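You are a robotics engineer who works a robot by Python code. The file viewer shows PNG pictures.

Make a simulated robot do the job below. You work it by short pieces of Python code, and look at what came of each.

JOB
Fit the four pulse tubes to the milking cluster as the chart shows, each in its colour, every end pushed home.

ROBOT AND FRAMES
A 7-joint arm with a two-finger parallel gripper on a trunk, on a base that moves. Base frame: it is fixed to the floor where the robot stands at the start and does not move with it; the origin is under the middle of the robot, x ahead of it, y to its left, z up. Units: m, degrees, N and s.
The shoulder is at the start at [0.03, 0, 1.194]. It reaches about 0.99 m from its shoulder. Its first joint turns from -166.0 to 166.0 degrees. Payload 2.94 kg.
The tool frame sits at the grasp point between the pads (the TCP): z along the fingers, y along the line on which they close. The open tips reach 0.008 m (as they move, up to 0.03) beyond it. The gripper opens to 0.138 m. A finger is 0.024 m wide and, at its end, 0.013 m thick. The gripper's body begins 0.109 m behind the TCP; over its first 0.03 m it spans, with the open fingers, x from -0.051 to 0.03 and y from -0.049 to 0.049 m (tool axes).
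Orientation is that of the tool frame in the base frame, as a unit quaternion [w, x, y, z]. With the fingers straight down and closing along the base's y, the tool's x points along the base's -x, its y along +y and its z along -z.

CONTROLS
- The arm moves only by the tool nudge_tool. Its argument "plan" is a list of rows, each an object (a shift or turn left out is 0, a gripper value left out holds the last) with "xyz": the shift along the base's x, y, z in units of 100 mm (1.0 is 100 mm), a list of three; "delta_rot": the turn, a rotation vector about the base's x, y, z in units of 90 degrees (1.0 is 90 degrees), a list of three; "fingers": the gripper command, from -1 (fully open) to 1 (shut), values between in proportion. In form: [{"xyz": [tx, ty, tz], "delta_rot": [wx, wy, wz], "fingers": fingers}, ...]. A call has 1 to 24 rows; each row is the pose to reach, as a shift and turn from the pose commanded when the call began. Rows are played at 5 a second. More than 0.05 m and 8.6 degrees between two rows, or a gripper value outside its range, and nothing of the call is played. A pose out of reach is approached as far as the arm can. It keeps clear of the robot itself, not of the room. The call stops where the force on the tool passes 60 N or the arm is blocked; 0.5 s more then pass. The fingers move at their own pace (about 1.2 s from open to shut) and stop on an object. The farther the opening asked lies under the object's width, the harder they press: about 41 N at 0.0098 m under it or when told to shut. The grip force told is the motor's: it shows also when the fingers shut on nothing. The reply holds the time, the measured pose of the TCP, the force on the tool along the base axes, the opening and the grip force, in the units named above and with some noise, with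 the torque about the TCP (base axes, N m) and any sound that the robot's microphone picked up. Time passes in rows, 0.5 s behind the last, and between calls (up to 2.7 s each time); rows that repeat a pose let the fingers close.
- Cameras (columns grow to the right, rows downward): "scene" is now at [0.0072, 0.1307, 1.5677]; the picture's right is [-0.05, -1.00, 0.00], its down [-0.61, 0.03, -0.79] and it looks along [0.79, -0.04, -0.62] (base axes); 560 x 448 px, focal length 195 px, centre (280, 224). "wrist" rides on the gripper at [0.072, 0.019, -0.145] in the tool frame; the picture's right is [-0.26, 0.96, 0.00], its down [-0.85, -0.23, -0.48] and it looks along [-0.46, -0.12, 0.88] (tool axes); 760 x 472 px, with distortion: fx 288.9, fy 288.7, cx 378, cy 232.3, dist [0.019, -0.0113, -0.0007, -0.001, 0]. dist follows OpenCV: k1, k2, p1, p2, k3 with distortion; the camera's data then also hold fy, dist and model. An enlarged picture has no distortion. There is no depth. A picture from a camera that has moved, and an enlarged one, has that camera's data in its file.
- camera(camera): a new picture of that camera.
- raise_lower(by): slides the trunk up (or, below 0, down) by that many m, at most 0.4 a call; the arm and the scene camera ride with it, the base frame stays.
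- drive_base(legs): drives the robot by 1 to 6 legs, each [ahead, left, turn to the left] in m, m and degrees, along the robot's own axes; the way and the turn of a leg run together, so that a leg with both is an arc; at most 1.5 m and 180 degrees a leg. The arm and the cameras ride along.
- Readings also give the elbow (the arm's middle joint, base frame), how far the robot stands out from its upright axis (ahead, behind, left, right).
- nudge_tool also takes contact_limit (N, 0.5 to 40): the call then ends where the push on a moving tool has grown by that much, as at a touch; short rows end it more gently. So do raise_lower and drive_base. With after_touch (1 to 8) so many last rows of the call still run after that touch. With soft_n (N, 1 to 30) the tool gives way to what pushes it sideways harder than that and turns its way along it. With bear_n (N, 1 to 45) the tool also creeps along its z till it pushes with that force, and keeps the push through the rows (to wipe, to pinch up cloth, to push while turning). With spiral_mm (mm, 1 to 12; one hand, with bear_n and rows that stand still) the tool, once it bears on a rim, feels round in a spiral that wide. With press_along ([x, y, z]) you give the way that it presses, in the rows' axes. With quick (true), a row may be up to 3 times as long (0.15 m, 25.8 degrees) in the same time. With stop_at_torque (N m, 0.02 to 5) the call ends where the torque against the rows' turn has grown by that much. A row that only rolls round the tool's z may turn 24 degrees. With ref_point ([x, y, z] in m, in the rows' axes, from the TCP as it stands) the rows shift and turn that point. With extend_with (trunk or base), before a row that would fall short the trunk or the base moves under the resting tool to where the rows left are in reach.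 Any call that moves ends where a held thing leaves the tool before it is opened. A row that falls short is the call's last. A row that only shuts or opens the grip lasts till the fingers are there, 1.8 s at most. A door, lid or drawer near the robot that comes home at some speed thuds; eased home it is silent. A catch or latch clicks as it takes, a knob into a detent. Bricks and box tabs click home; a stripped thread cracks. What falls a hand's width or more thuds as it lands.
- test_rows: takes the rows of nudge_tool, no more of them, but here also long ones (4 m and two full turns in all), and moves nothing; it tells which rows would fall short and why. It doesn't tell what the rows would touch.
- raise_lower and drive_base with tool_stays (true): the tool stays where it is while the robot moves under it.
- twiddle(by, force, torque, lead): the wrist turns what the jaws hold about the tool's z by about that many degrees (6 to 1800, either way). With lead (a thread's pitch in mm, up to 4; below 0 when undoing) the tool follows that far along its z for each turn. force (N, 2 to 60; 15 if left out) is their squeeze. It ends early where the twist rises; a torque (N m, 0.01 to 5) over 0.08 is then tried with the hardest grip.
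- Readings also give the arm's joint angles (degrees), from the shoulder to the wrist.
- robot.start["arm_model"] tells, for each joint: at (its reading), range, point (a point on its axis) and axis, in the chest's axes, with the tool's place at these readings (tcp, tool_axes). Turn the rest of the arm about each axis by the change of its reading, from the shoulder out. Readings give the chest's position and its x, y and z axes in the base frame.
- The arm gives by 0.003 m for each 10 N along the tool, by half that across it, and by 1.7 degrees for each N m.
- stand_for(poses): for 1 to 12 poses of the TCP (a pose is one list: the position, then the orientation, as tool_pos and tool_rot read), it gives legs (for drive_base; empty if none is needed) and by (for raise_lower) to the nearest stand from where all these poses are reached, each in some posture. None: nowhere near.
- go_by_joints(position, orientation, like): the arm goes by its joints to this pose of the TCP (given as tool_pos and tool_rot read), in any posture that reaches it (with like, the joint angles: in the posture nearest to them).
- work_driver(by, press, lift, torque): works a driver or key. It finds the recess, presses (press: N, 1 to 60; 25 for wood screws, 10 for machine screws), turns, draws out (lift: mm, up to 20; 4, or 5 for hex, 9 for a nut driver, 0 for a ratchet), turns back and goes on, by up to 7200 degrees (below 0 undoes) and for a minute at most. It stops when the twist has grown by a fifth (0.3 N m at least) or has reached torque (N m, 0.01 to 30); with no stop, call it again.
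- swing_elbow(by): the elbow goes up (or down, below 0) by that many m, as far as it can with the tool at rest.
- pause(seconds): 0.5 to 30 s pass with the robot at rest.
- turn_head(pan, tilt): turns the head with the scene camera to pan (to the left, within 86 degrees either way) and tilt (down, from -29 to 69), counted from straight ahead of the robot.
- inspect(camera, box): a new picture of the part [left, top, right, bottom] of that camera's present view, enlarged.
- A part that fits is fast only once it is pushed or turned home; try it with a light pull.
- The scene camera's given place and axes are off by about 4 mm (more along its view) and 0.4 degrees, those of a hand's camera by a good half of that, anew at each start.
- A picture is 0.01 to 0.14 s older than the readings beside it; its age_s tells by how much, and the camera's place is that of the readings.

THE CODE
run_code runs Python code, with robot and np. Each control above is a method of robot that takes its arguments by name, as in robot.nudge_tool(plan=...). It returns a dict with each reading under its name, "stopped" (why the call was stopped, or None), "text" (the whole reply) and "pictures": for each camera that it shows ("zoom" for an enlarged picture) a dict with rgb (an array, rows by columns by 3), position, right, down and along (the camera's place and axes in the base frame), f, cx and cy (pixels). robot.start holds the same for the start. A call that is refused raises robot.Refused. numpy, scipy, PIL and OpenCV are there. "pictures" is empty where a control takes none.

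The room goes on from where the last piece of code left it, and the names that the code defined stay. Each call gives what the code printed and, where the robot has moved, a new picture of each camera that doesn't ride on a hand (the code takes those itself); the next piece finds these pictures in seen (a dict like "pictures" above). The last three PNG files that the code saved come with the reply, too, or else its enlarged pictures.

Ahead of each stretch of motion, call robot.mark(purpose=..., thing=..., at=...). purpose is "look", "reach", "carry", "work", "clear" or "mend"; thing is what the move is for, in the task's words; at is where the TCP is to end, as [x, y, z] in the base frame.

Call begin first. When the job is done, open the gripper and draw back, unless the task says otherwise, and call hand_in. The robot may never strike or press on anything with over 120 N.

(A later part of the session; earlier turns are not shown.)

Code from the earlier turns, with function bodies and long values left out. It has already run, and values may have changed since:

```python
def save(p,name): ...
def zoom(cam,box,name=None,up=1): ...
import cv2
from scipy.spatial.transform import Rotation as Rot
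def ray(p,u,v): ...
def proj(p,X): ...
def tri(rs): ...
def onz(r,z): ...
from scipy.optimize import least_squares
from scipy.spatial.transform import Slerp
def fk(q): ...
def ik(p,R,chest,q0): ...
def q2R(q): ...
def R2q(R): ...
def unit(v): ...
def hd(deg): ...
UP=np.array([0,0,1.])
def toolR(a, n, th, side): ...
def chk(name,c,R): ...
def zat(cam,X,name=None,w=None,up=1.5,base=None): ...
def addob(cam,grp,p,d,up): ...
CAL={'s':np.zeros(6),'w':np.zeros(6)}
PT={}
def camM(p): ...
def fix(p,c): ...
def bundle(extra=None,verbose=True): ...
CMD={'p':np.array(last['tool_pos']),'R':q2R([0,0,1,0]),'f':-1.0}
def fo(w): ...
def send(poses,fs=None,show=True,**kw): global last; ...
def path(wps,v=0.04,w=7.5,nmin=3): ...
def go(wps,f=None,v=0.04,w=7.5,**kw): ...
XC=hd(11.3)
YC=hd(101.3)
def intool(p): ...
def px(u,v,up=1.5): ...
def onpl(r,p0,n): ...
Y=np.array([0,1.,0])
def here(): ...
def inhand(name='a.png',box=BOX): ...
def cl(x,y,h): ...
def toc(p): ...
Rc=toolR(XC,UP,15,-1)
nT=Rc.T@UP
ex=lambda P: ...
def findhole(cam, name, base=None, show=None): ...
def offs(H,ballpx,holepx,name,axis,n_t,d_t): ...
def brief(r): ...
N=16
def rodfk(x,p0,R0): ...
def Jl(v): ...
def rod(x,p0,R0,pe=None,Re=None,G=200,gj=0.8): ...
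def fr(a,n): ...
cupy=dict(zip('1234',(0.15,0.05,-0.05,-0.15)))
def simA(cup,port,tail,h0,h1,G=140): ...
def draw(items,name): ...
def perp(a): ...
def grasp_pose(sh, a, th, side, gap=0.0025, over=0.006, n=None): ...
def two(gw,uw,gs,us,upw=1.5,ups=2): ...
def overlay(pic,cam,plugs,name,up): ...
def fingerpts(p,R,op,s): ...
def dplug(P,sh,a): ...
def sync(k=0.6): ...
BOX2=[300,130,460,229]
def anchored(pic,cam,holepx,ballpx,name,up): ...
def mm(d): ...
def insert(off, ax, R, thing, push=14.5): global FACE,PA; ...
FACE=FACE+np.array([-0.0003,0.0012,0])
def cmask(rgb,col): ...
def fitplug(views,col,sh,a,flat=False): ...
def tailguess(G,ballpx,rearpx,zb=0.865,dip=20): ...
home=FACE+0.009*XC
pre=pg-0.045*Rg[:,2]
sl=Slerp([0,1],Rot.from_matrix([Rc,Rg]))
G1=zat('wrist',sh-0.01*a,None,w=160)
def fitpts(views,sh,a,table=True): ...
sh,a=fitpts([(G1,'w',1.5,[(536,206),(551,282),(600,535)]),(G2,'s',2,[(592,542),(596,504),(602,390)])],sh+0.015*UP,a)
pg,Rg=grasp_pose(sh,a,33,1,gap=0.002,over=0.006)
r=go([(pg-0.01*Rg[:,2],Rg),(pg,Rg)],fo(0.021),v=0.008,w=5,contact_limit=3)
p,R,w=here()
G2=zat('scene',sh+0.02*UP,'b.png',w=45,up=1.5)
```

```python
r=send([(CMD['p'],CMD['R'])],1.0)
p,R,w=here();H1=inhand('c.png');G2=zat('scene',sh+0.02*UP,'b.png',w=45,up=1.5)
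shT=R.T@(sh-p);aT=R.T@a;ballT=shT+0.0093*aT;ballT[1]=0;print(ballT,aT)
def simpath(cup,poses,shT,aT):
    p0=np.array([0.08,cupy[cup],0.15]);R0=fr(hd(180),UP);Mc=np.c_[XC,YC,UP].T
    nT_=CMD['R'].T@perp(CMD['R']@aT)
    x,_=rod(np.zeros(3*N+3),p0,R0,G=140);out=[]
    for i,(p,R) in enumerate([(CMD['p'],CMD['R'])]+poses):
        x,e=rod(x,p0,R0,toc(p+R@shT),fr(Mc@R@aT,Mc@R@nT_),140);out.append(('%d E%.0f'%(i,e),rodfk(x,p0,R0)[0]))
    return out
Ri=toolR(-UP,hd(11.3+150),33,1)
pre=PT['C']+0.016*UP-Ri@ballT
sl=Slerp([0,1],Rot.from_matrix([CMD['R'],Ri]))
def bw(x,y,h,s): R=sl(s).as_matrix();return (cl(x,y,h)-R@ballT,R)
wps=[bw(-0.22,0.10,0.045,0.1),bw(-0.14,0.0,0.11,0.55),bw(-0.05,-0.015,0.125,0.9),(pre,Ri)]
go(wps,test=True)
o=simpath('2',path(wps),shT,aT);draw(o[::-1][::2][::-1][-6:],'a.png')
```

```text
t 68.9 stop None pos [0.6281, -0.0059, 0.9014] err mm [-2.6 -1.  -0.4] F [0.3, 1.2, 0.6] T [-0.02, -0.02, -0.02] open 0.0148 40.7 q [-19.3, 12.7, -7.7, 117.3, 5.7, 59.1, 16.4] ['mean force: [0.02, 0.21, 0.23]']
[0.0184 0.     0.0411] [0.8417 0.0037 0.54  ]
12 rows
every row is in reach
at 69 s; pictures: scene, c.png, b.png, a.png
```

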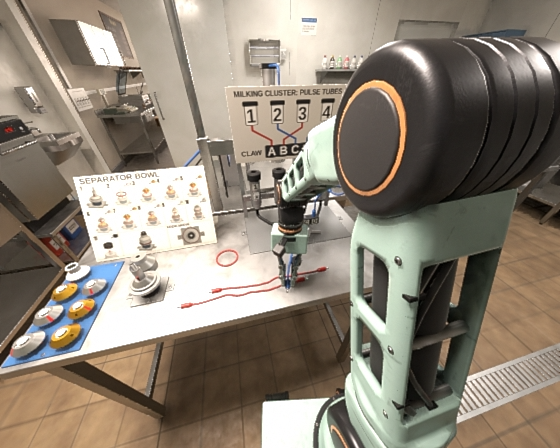

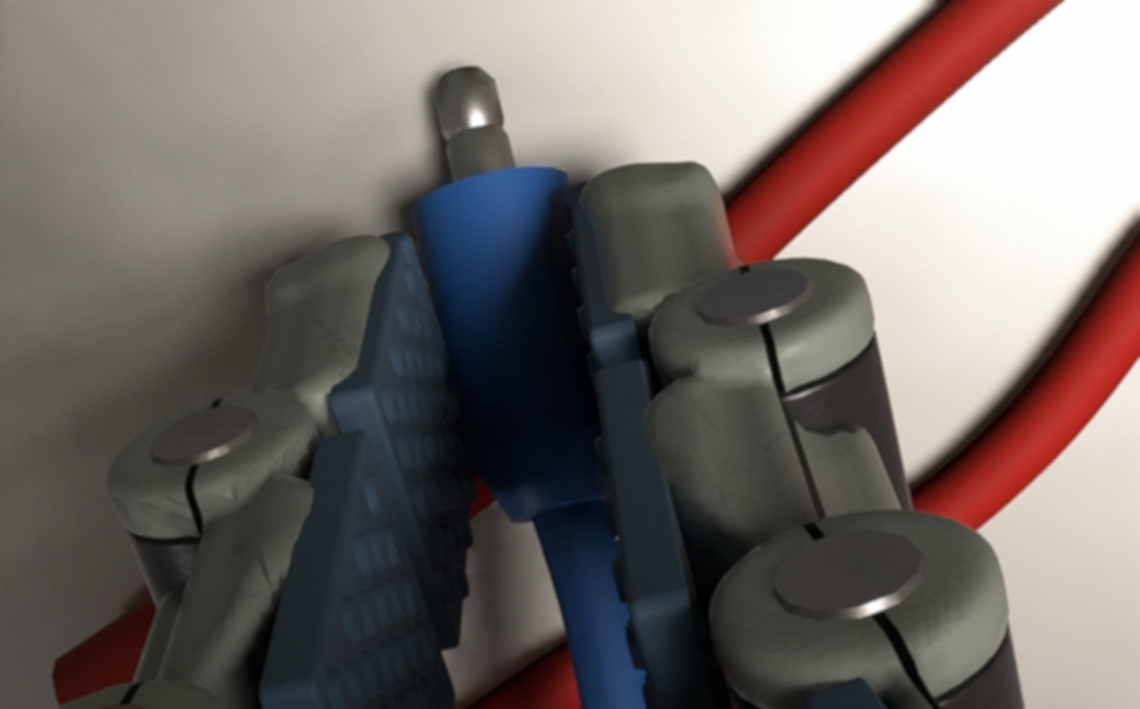

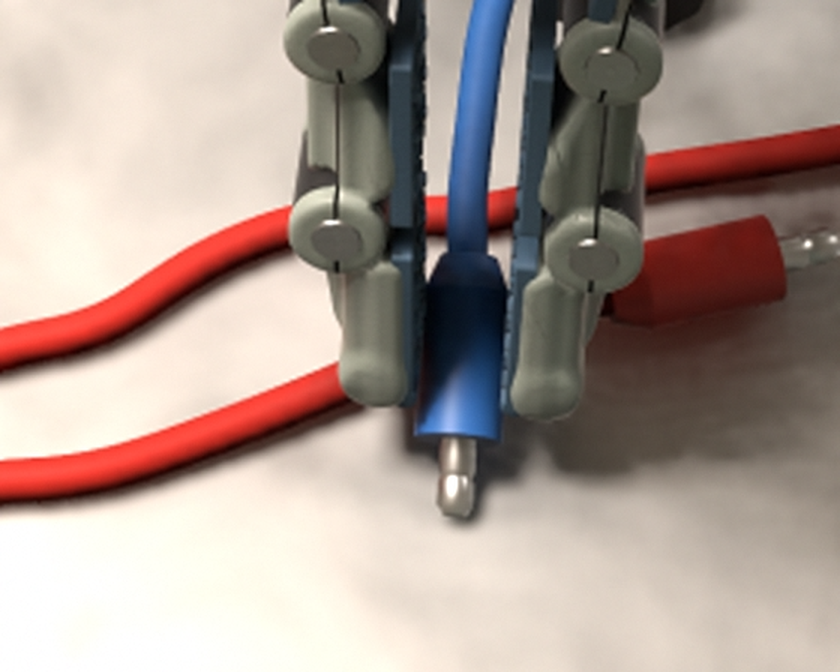

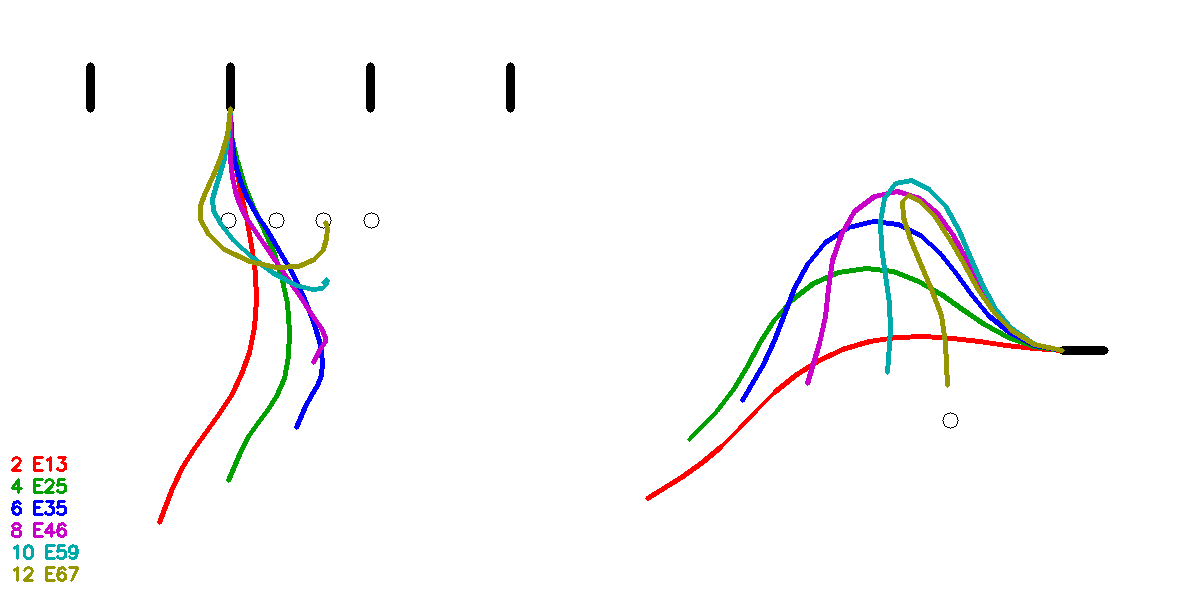

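```python
robot.mark(purpose='carry',thing='second blue pulse tube end to claw port C',at=list(map(float,pre-0.025*UP)))
wps=[bw(-0.22,0.10,0.045,0.1),bw(-0.14,0.01,0.11,0.55),bw(-0.05,-0.012,0.125,0.9),(pre,Ri)]
r=go(wps,v=0.028,w=6);brief(r)
p,R,w=here();print(p-pre,np.degrees(Rot.from_matrix(R@Ri.T).as_rotvec()))
H=inhand(box=BOX2);G2=zat('scene',PT['C']+0.02*UP,'b.png',w=45,up=2)
```

```text
t 72.5 stop None pos [0.8369, -0.0797, 1.0137] err mm [-1.2 -0.7 -0.3] F [-0.8, -0.7, -0.5] T [0.0, 0.01, 0.0] open 0.0148 41.0 q [-18.5, 6.7, -3.5, 126.9, -100.5, 28.1, 122.0] []
    []
[-0.0012  0.0011  0.    ] [-0.2967 -0.113   0.0593]
at 72 s; pictures: scene, a.png, b.png
```

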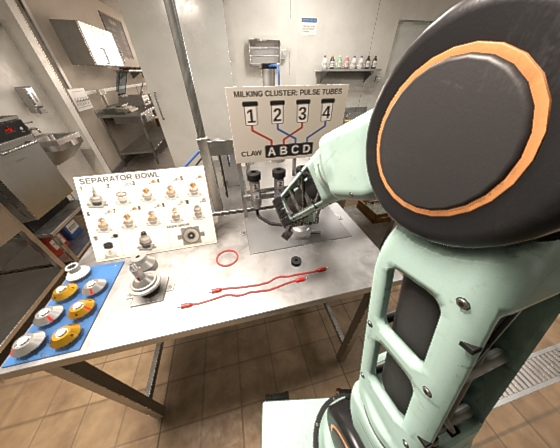

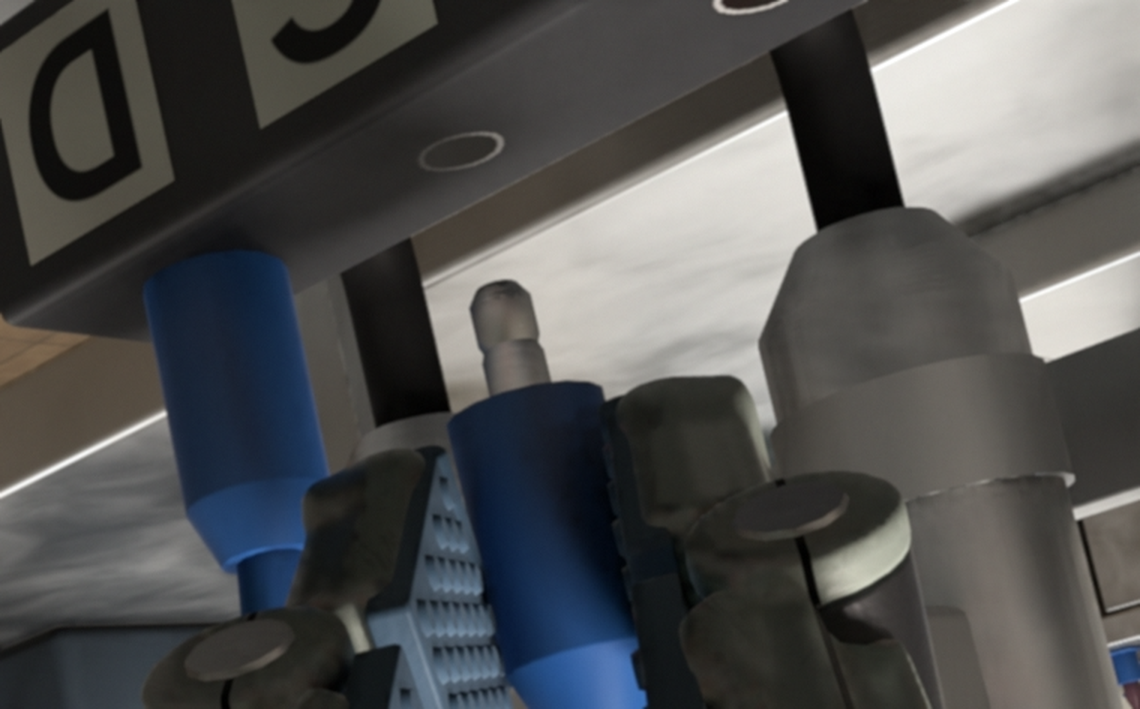

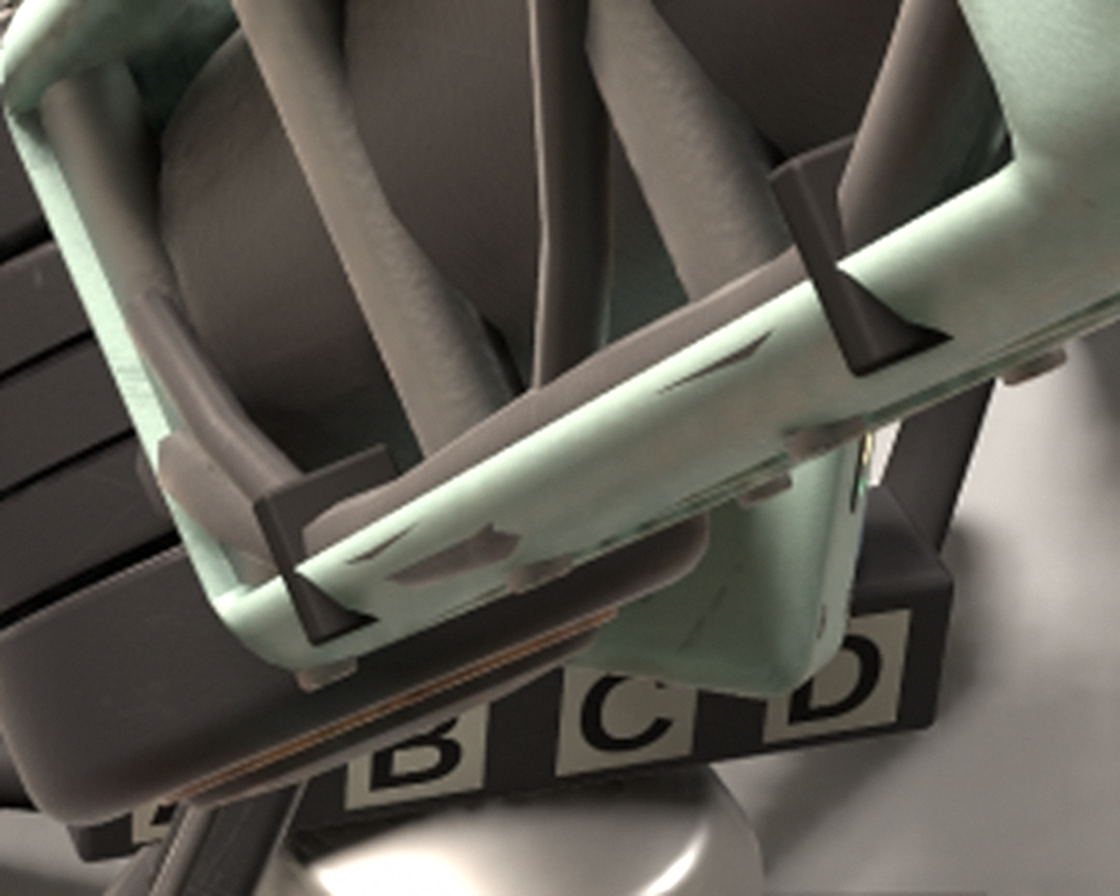

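```python
t=intool(H)
for uv in ((515,326),(503.5,310)): 
    X=onpl(ray(t,*px(*uv)),0*Y,Y);print(X,np.linalg.norm(X-t['position']))
print('prev truth',np.linalg.norm(np.array([0.0092,0,0.0363])+0.0085*np.array([.8195,0,.573])-t['position'])+0.0018,'now kin',np.linalg.norm(ballT-t['position']))
ZA=zat('wrist',(PT['A']+PT['B'])/2,'a.png',w=150,base=w);save(w,'b.png')
Z1_=zat('wrist',PT['3'],'c.png',base=w)
```

```text
[0.0162 0.     0.0442] 0.19839472914438505
[0.0197 0.     0.038 ] 0.19153145658129808
prev truth 0.19732236401546854 now kin 0.1948075407566752
at 72 s; pictures: a.png, b.png, c.png
```

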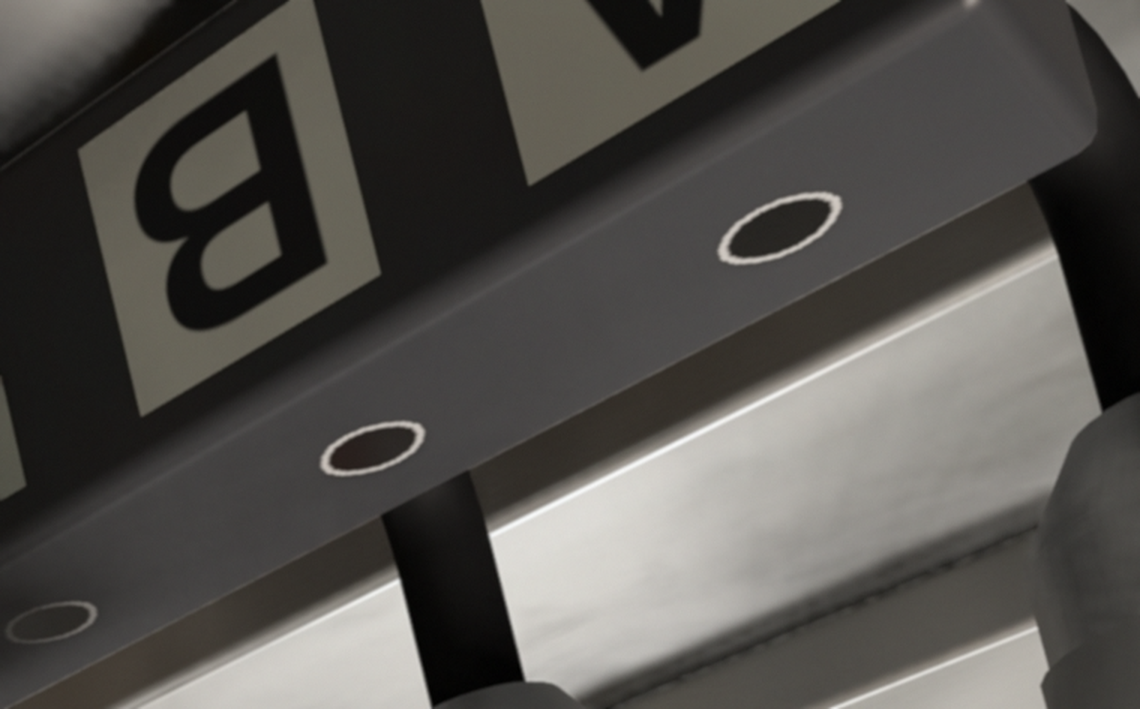

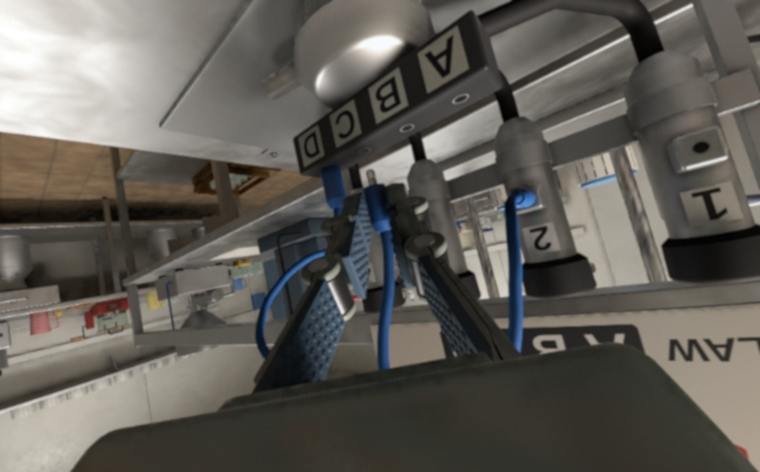

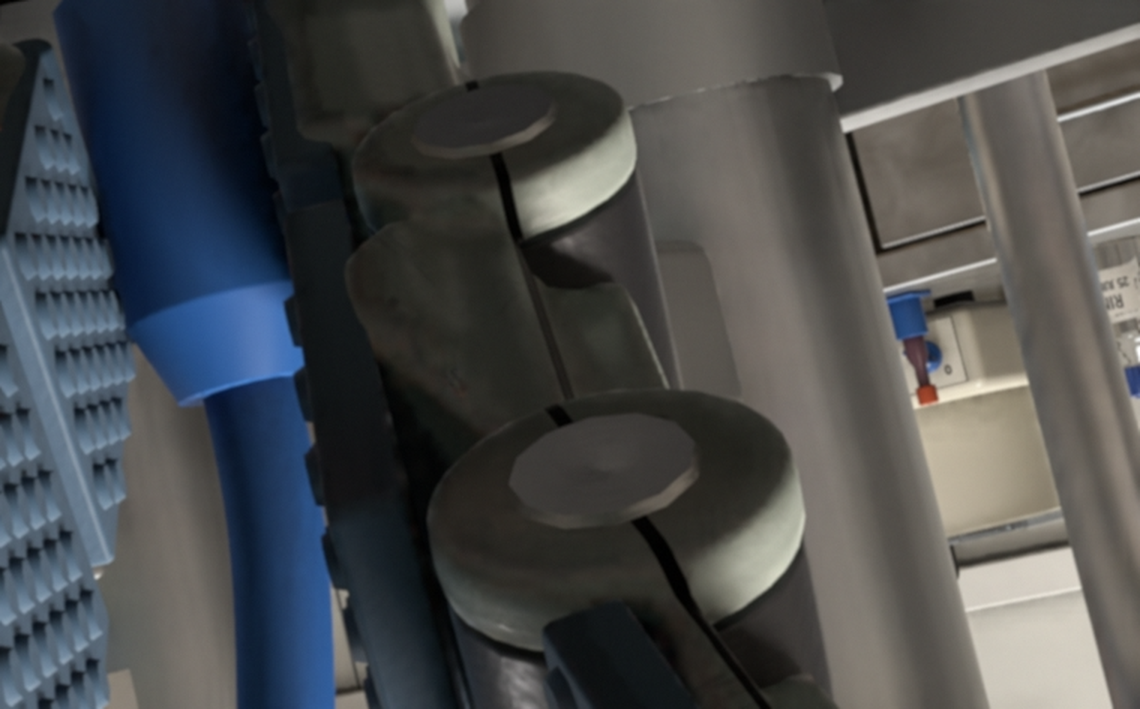

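```python
addob('w','w7',ZA,{'A':(780,228),'B':(372.5,448),'C':(52,622.5)},1.5)
z,c,_=findhole('wrist','1',w);addob('w','w7',z,{'1':c},1)
g=bundle(ex,verbose=False);print(g['w7'])
def clawoff(H,grp,ballpx,name,rng):
    q=fix(H,CAL['w']+g[grp]);o,d=ray(q,*px(*ballpx));off=o+rng*d-PT[name];print('off',mm(off),'hole px',(proj(q,PT[name])+.5)*1.5-.5);return off
off=clawoff(H,'w7',(503.5,310),'C',0.195)
assert np.abs(off[:2]).max()<0.004
ok=insert(off,-UP,Ri,'second blue pulse tube end into claw port C',push=20);print(ok)
H=inhand(box=BOX2)
```

```text
1 pred [397.6 236.9] found [394.  227.5] area ratio 1.38
[0.0002 0.0002 0.0002 0.0001 0.     0.0009]
off [-0.4  0.9 16. ] hole px [461.9177 151.1152]
t 74.6 stop None pos [0.8385, -0.0794, 0.9961] err mm [-0.2  0.4  1.1] F [-0.3, 1.1, 2.7] T [0.05, -0.13, 0.04] open 0.0148 40.4 q [-22.3, 8.7, -7.9, 128.2, -107.4, 28.0, 130.0] []
    []
depth -0.2917262044986879
t 76.5 stop None pos [0.8368, -0.0801, 0.9869] err mm [-1.9 -0.3  8.9] F [-2.4, 0.4, 17.7] T [-0.15, -0.37, -0.03] open 0.0148 41.0 q [-22.1, 10.3, -7.3, 129.1, -112.1, 29.7, 135.6] []
    ['heard: snap']
depth 9.653478571840957
True
at 77 s; pictures: scene, a.png
```

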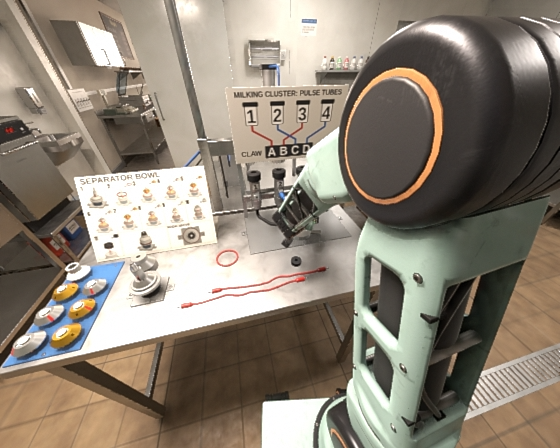

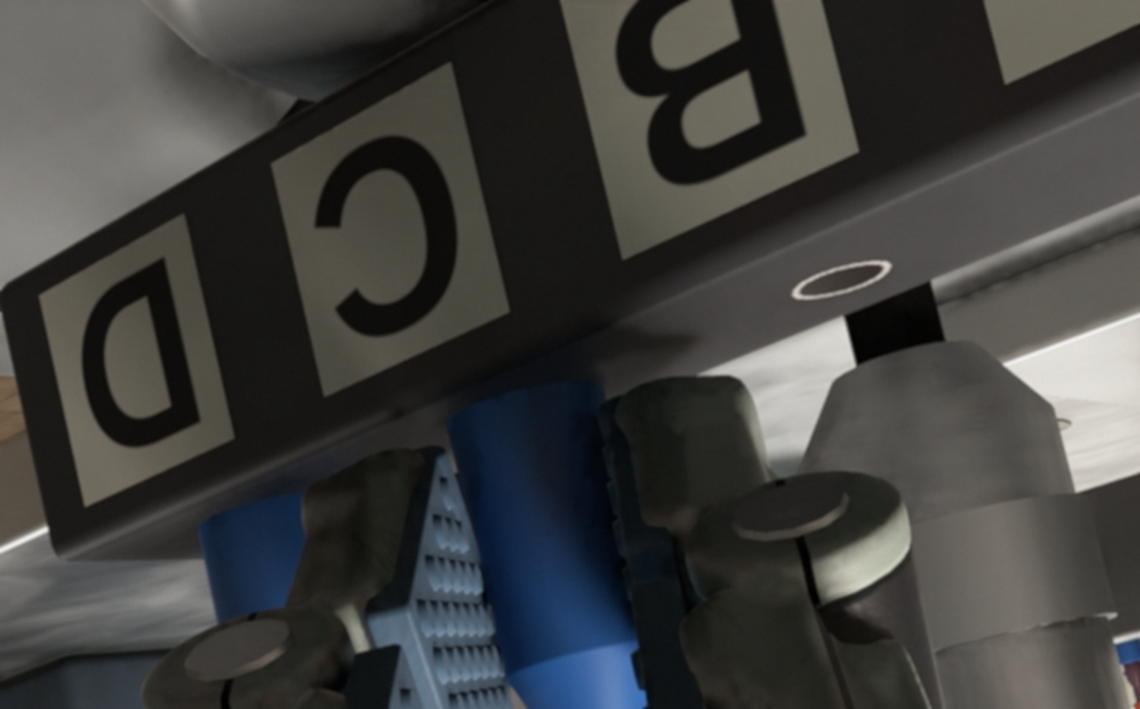

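```python
r=send([(FACE-s*0.001*UP,Ri) for s in (14,10.5,9,7.8)]);brief(r)
print('depth',-(here()[0]-PA)[2]*1e3);H=inhand('c.png',box=BOX2)
assert r['wrist_force'][2]<-2
home=FACE-0.0098*UP
robot.mark(purpose='clear',thing='blue pulse tube end at claw port C',at=list(map(float,home-0.05*Ri[:,2])))
r=send([(home,Ri),(home,Ri)],fo(0.022))
a=hd(-79);sh=cl(-0.1844,-0.0335,0.0076)
pg,Rg=grasp_pose(sh,a,15,-1)
robot.mark(purpose='reach',thing='red pulse tube end',at=list(map(float,pg)))
pre=pg+0.045*UP
sl=Slerp([0,1],Rot.from_matrix([Ri,Rg]))
ps=path([(home-0.045*Ri[:,2],Ri),(pre+0.045*UP+0.02*XC,sl(0.8).as_matrix()),(pre,Rg)])
r=send(ps,[fo(0.022)]*3+[fo(0.028)]*(len(ps)-3))
print(sync(0.5))
G1=zat('wrist',sh-0.01*a,None,w=160)
sh,a=fitplug([(G1,'w')],'r',sh,a,flat=True);overlay(G1,'w',[(sh,a)],'a.png',1.5)
zoom('scene',[240,150,380,262],'b.png',2)
```

```text
t 77.5 stop None pos [0.8375, -0.0799, 0.9883] err mm [-1.2 -0.1 -1.9] F [-1.3, 2.2, -3.2] T [0.12, 0.11, 0.01] open 0.0148 40.8 q [-22.0, 9.5, -7.6, 128.4, -108.3, 27.9, 131.1] []
    []
depth 9.04243255094206
t 78.4 stop None pos [0.8383, -0.0793, 0.9892] err mm [-0.4  0.5  1. ] F [0.1, 0.7, 0.1] T [0.01, 0.0, 0.0] open 0.0214 0.1 q [-21.9, 9.7, -7.6, 128.4, -108.8, 28.0, 131.8] []
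t 81.5 stop None pos [0.6789, -0.12, 0.9388] err mm [-1.4 -2.2  0.1] F [0.3, 0.2, -0.1] T [-0.01, -0.01, 0.0] open 0.0279 0.1 q [-16.8, 8.0, -10.6, 117.5, -16.6, 54.5, 94.9] []
[-0.0004 -0.0013  0.0005]
shoulder [ 0.6849 -0.1373  0.8676] [-0.1835 -0.0317  0.0076] heading -77.4 dip -0.0 shift [0. 0. 0.] median res 0.99
at 81 s; pictures: scene, c.png, a.png, b.png
```

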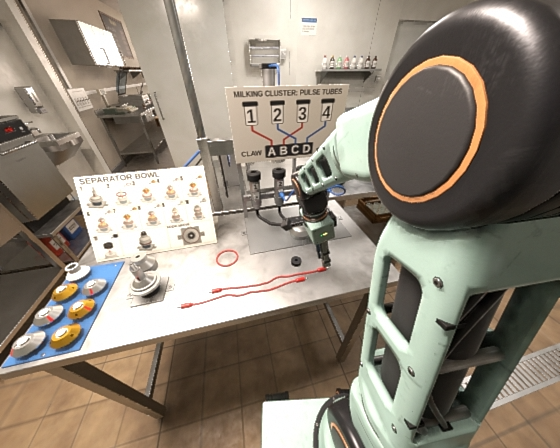

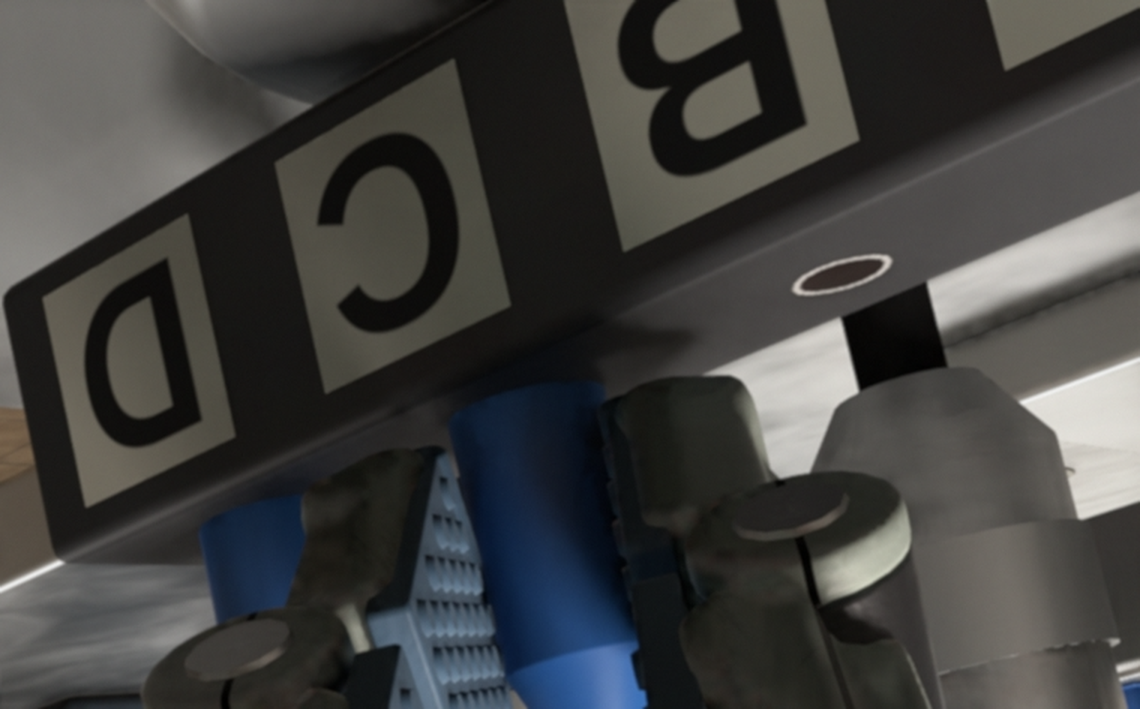

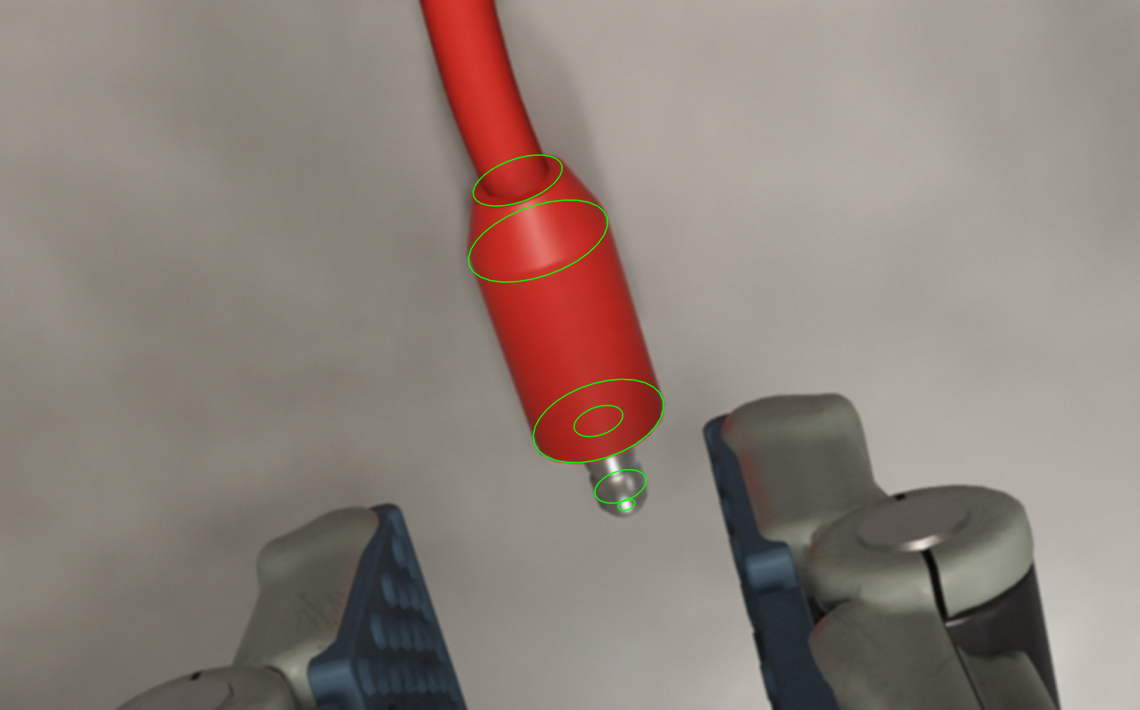

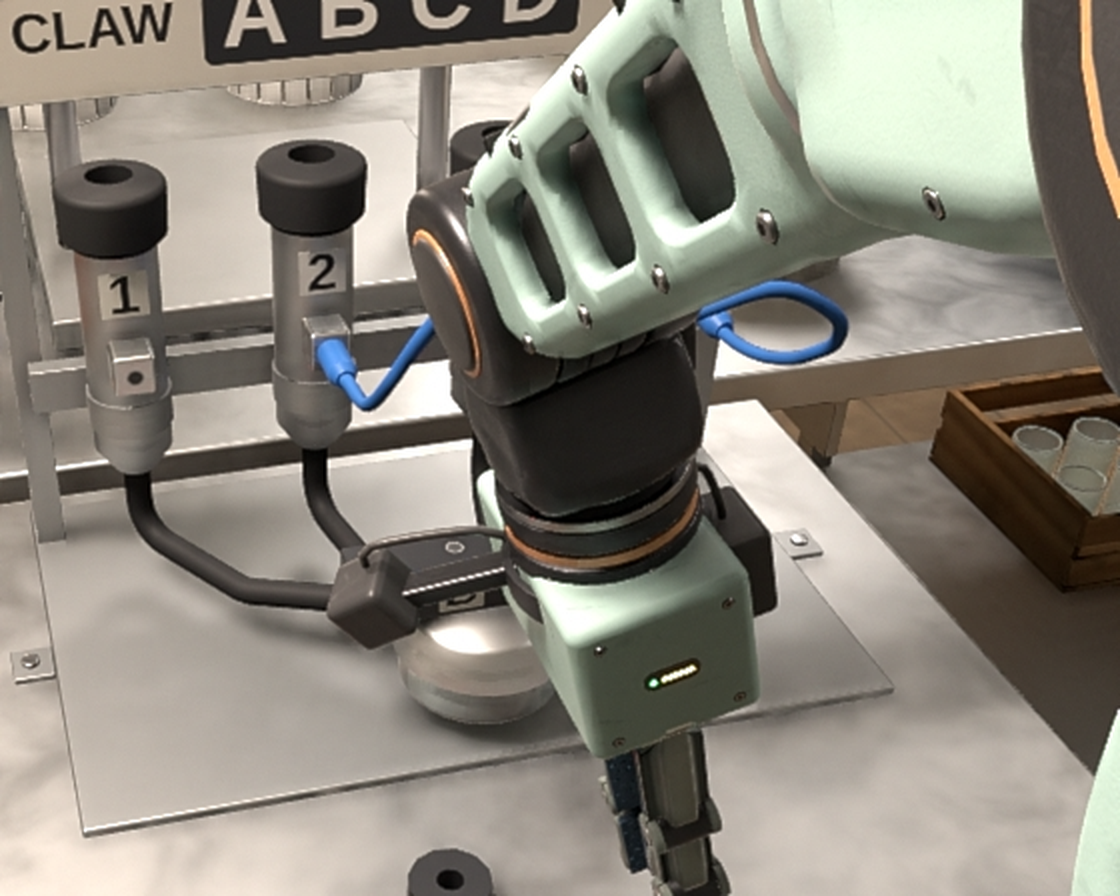

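```python
pg,Rg=grasp_pose(sh,a,15,-1);pg[2]=0.8937
r=go([(pg+0.008*UP,Rg),(pg,Rg)],fo(0.024),v=0.01,contact_limit=4)
r=send([(CMD['p'],CMD['R'])],1.0)
p,R,w=here();print(p-pg);H1=inhand('c.png')
shT=R.T@(sh-p);aT=R.T@a;ballT=shT+0.0093*aT;ballT[1]=0;print(ballT,aT,ballT@nT)
assert 0.0135<r['opening']<0.016
pre=PT['3']-0.014*XC-Rc@ballT
robot.mark(purpose='carry',thing='red pulse tube end to cup 3',at=list(map(float,pre+0.023*XC)))
wps=[(cl(-0.18,-0.02,0.21),toolR(hd(-76),UP,15,-1)),(cl(-0.13,-0.03,0.33),toolR(hd(-62),UP,15,-1)),(cl(0.03,-0.038,0.33),Rc)]
go(wps,test=True)
r=go(wps,v=0.032)
p,R,w=here();save(w,'a.png');WA=w
SA=zoom('scene',[200,140,400,300],'b.png',2)
```

```text
t 83.8 stop None pos [0.6812, -0.1161, 0.8936] err mm [ 1.  -0.1 -0.1] F [-0.2, -0.7, -0.1] T [0.0, -0.03, 0.0] open 0.0237 0.1 q [-17.0, 12.3, -10.4, 120.7, -17.6, 47.2, 96.2] []
t 84.7 stop None pos [0.6812, -0.1161, 0.8935] err mm [ 1.  -0.1 -0.2] F [-0.2, -0.6, -0.5] T [0.0, -0.03, -0.03] open 0.0146 40.6 q [-17.0, 12.3, -10.4, 120.7, -17.6, 47.2, 96.2] ['mean force: [0.21, 0.11, 0.12]']
[ 0.0005 -0.0008  0.0004]
[-0.0223  0.      0.0335] [-0.9651 -0.0003  0.2621] -0.0266061793192236
20 rows
every row is in reach
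t 89.6 stop None pos [0.8933, -0.1024, 1.1902] err mm [-2.3 -0.8  0.2] F [0.8, 0.4, -0.5] T [0.01, -0.03, -0.01] open 0.0146 40.7 q [1.6, 33.5, -0.7, 37.2, 3.9, 94.8, -12.6] []
at 90 s; pictures: scene, c.png, a.png, b.png
```

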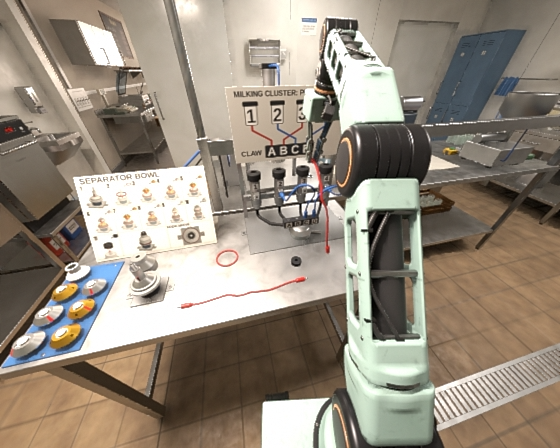

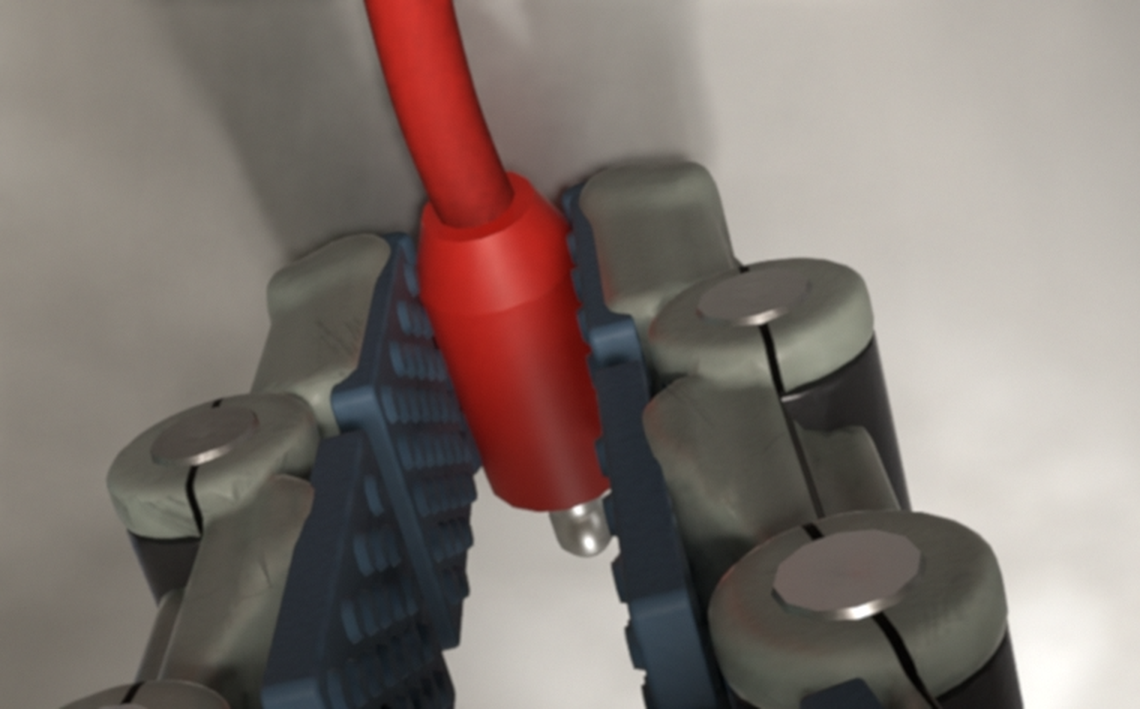

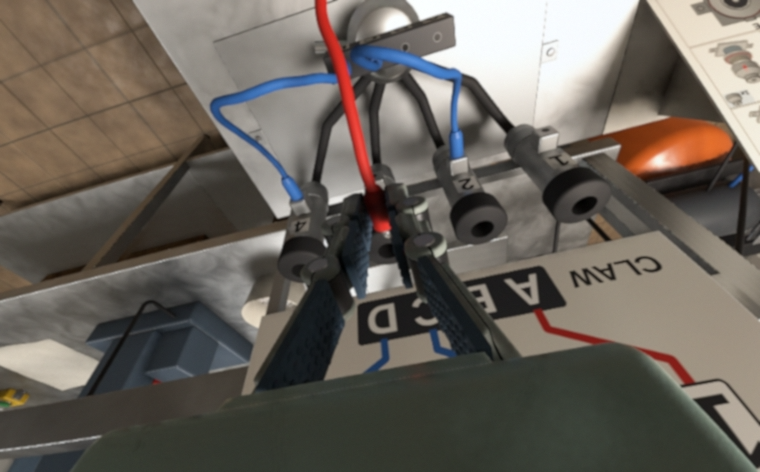

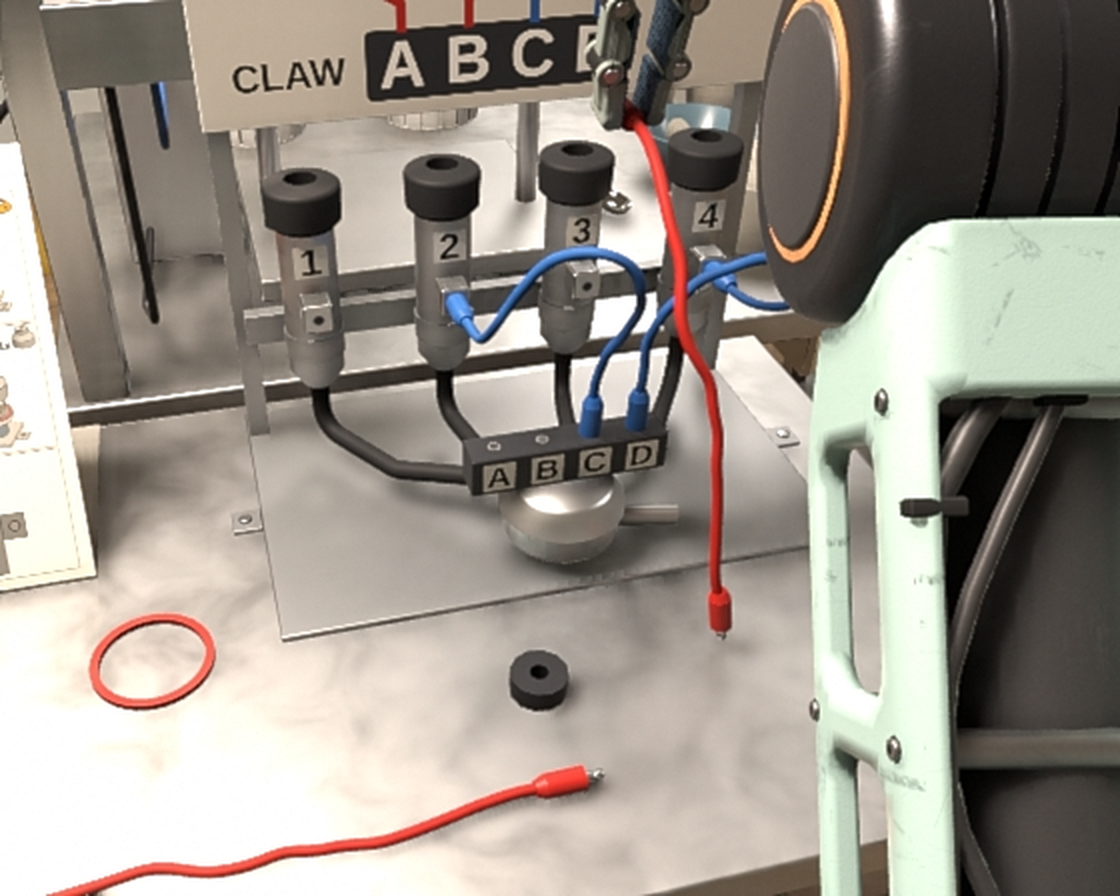

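```python
WZ=zoom('wrist',[180,0,500,199],'a.png',1.5)
def projN(q,P):
    d=P-q['position'];z=d@q['along'];return np.c_[q['cx']+q['f']*(d@q['right'])/z,q['cy']+q['f']*(d@q['down'])/z]
def along_ray(spic,up,pts,wpic,col,hmin=0.0):
    D=cv2.distanceTransform(cmask(wpic['rgb'],col).astype(np.uint8),cv2.DIST_L2,5);qw=fix(wpic,'w');qs=fix(spic,'s')
    for uv in pts:
        o,d=ray(qs,*px(*uv,up));P=o+np.arange(0.45,0.85,0.001)[:,None]*d;U=np.round(projN(qw,P)).astype(int)
        okk=(U[:,0]>=0)&(U[:,0]<D.shape[1])&(U[:,1]>=0)&(U[:,1]<D.shape[0]);v=np.zeros(len(P));v[okk]=D[U[okk,1],U[okk,0]]
        from scipy.ndimage import label
        L,n=label(v>1);print(uv,[np.round(toc(P[L==i+1].mean(0)),3) for i in range(n)])
along_ray(SA,2,[(480,338),(505,310),(535,270),(575,253),(615,258),(640,285),(632,320),(605,355),(596,390)],WZ,'b')
along_ray(SA,2,[(643,360),(655,325),(700,285),(750,260)],WZ,'b')
along_ray(SA,2,[(650,150),(668,215),(681,280),(685,330)],WZ,'r')
```

```text
(480, 338) [array([0.041, 0.05 , 0.16 ])]
(505, 310) [array([0.01 , 0.043, 0.198])]
(535, 270) [array([-0.005,  0.029,  0.231])]
(575, 253) [array([-0.02 ,  0.01 ,  0.247])]
(615, 258) [array([-0.031, -0.01 ,  0.247])]
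(640, 285) [array([-0.032, -0.028,  0.228])]
(632, 320) [array([-0.026, -0.027,  0.201])]
(605, 355) [array([-0.014, -0.017,  0.17 ])]
(596, 390) [array([-0.007, -0.016,  0.138])]
(643, 360) []
(655, 325) [array([-0.011, -0.05 ,  0.185])]
(700, 285) [array([-0.025, -0.07 ,  0.218])]
(750, 260) [array([-0.032, -0.097,  0.235]), array([ 0.03 , -0.133,  0.2  ])]
(650, 150) [array([-0.001, -0.038,  0.297])]
(668, 215) [array([-0.044, -0.034,  0.277])]
(681, 280) []
(685, 330) []
at 92 s; pictures: a.png
```

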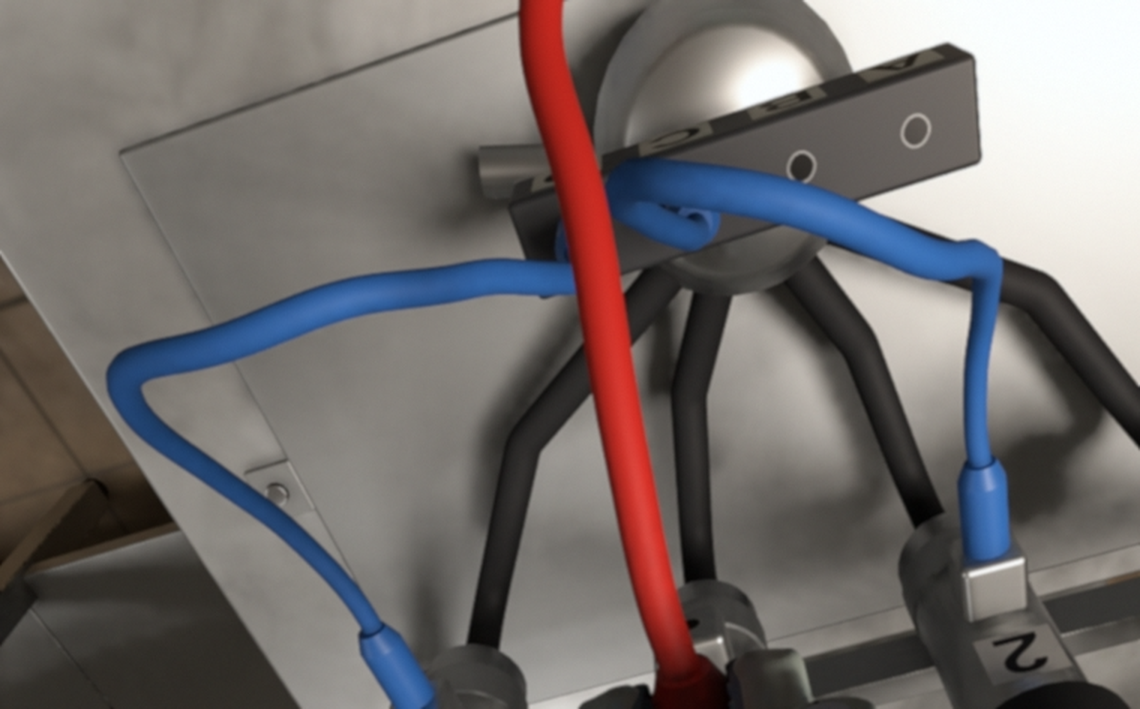

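```python
r=go([(cl(0.058,-0.047,0.285),Rc),(cl(0.063,-0.045,0.21),Rc),(pre,Rc)],v=0.02);brief(r)
p,R,w=here();print(p-pre);H3=inhand()
zoom('scene',[200,160,380,304],'b.png',2)
```

```text
t 94.9 stop None pos [0.9325, -0.1064, 1.0342] err mm [ 0.3  0.5 -2. ] F [0.6, 1.0, -0.4] T [0.0, 0.01, 0.0] open 0.0146 40.4 q [0.6, 34.5, -2.8, 61.7, 5.5, 69.4, -15.2] []
    []
[ 0.0002  0.0014 -0.    ]
at 95 s; pictures: scene, a.png, b.png
```

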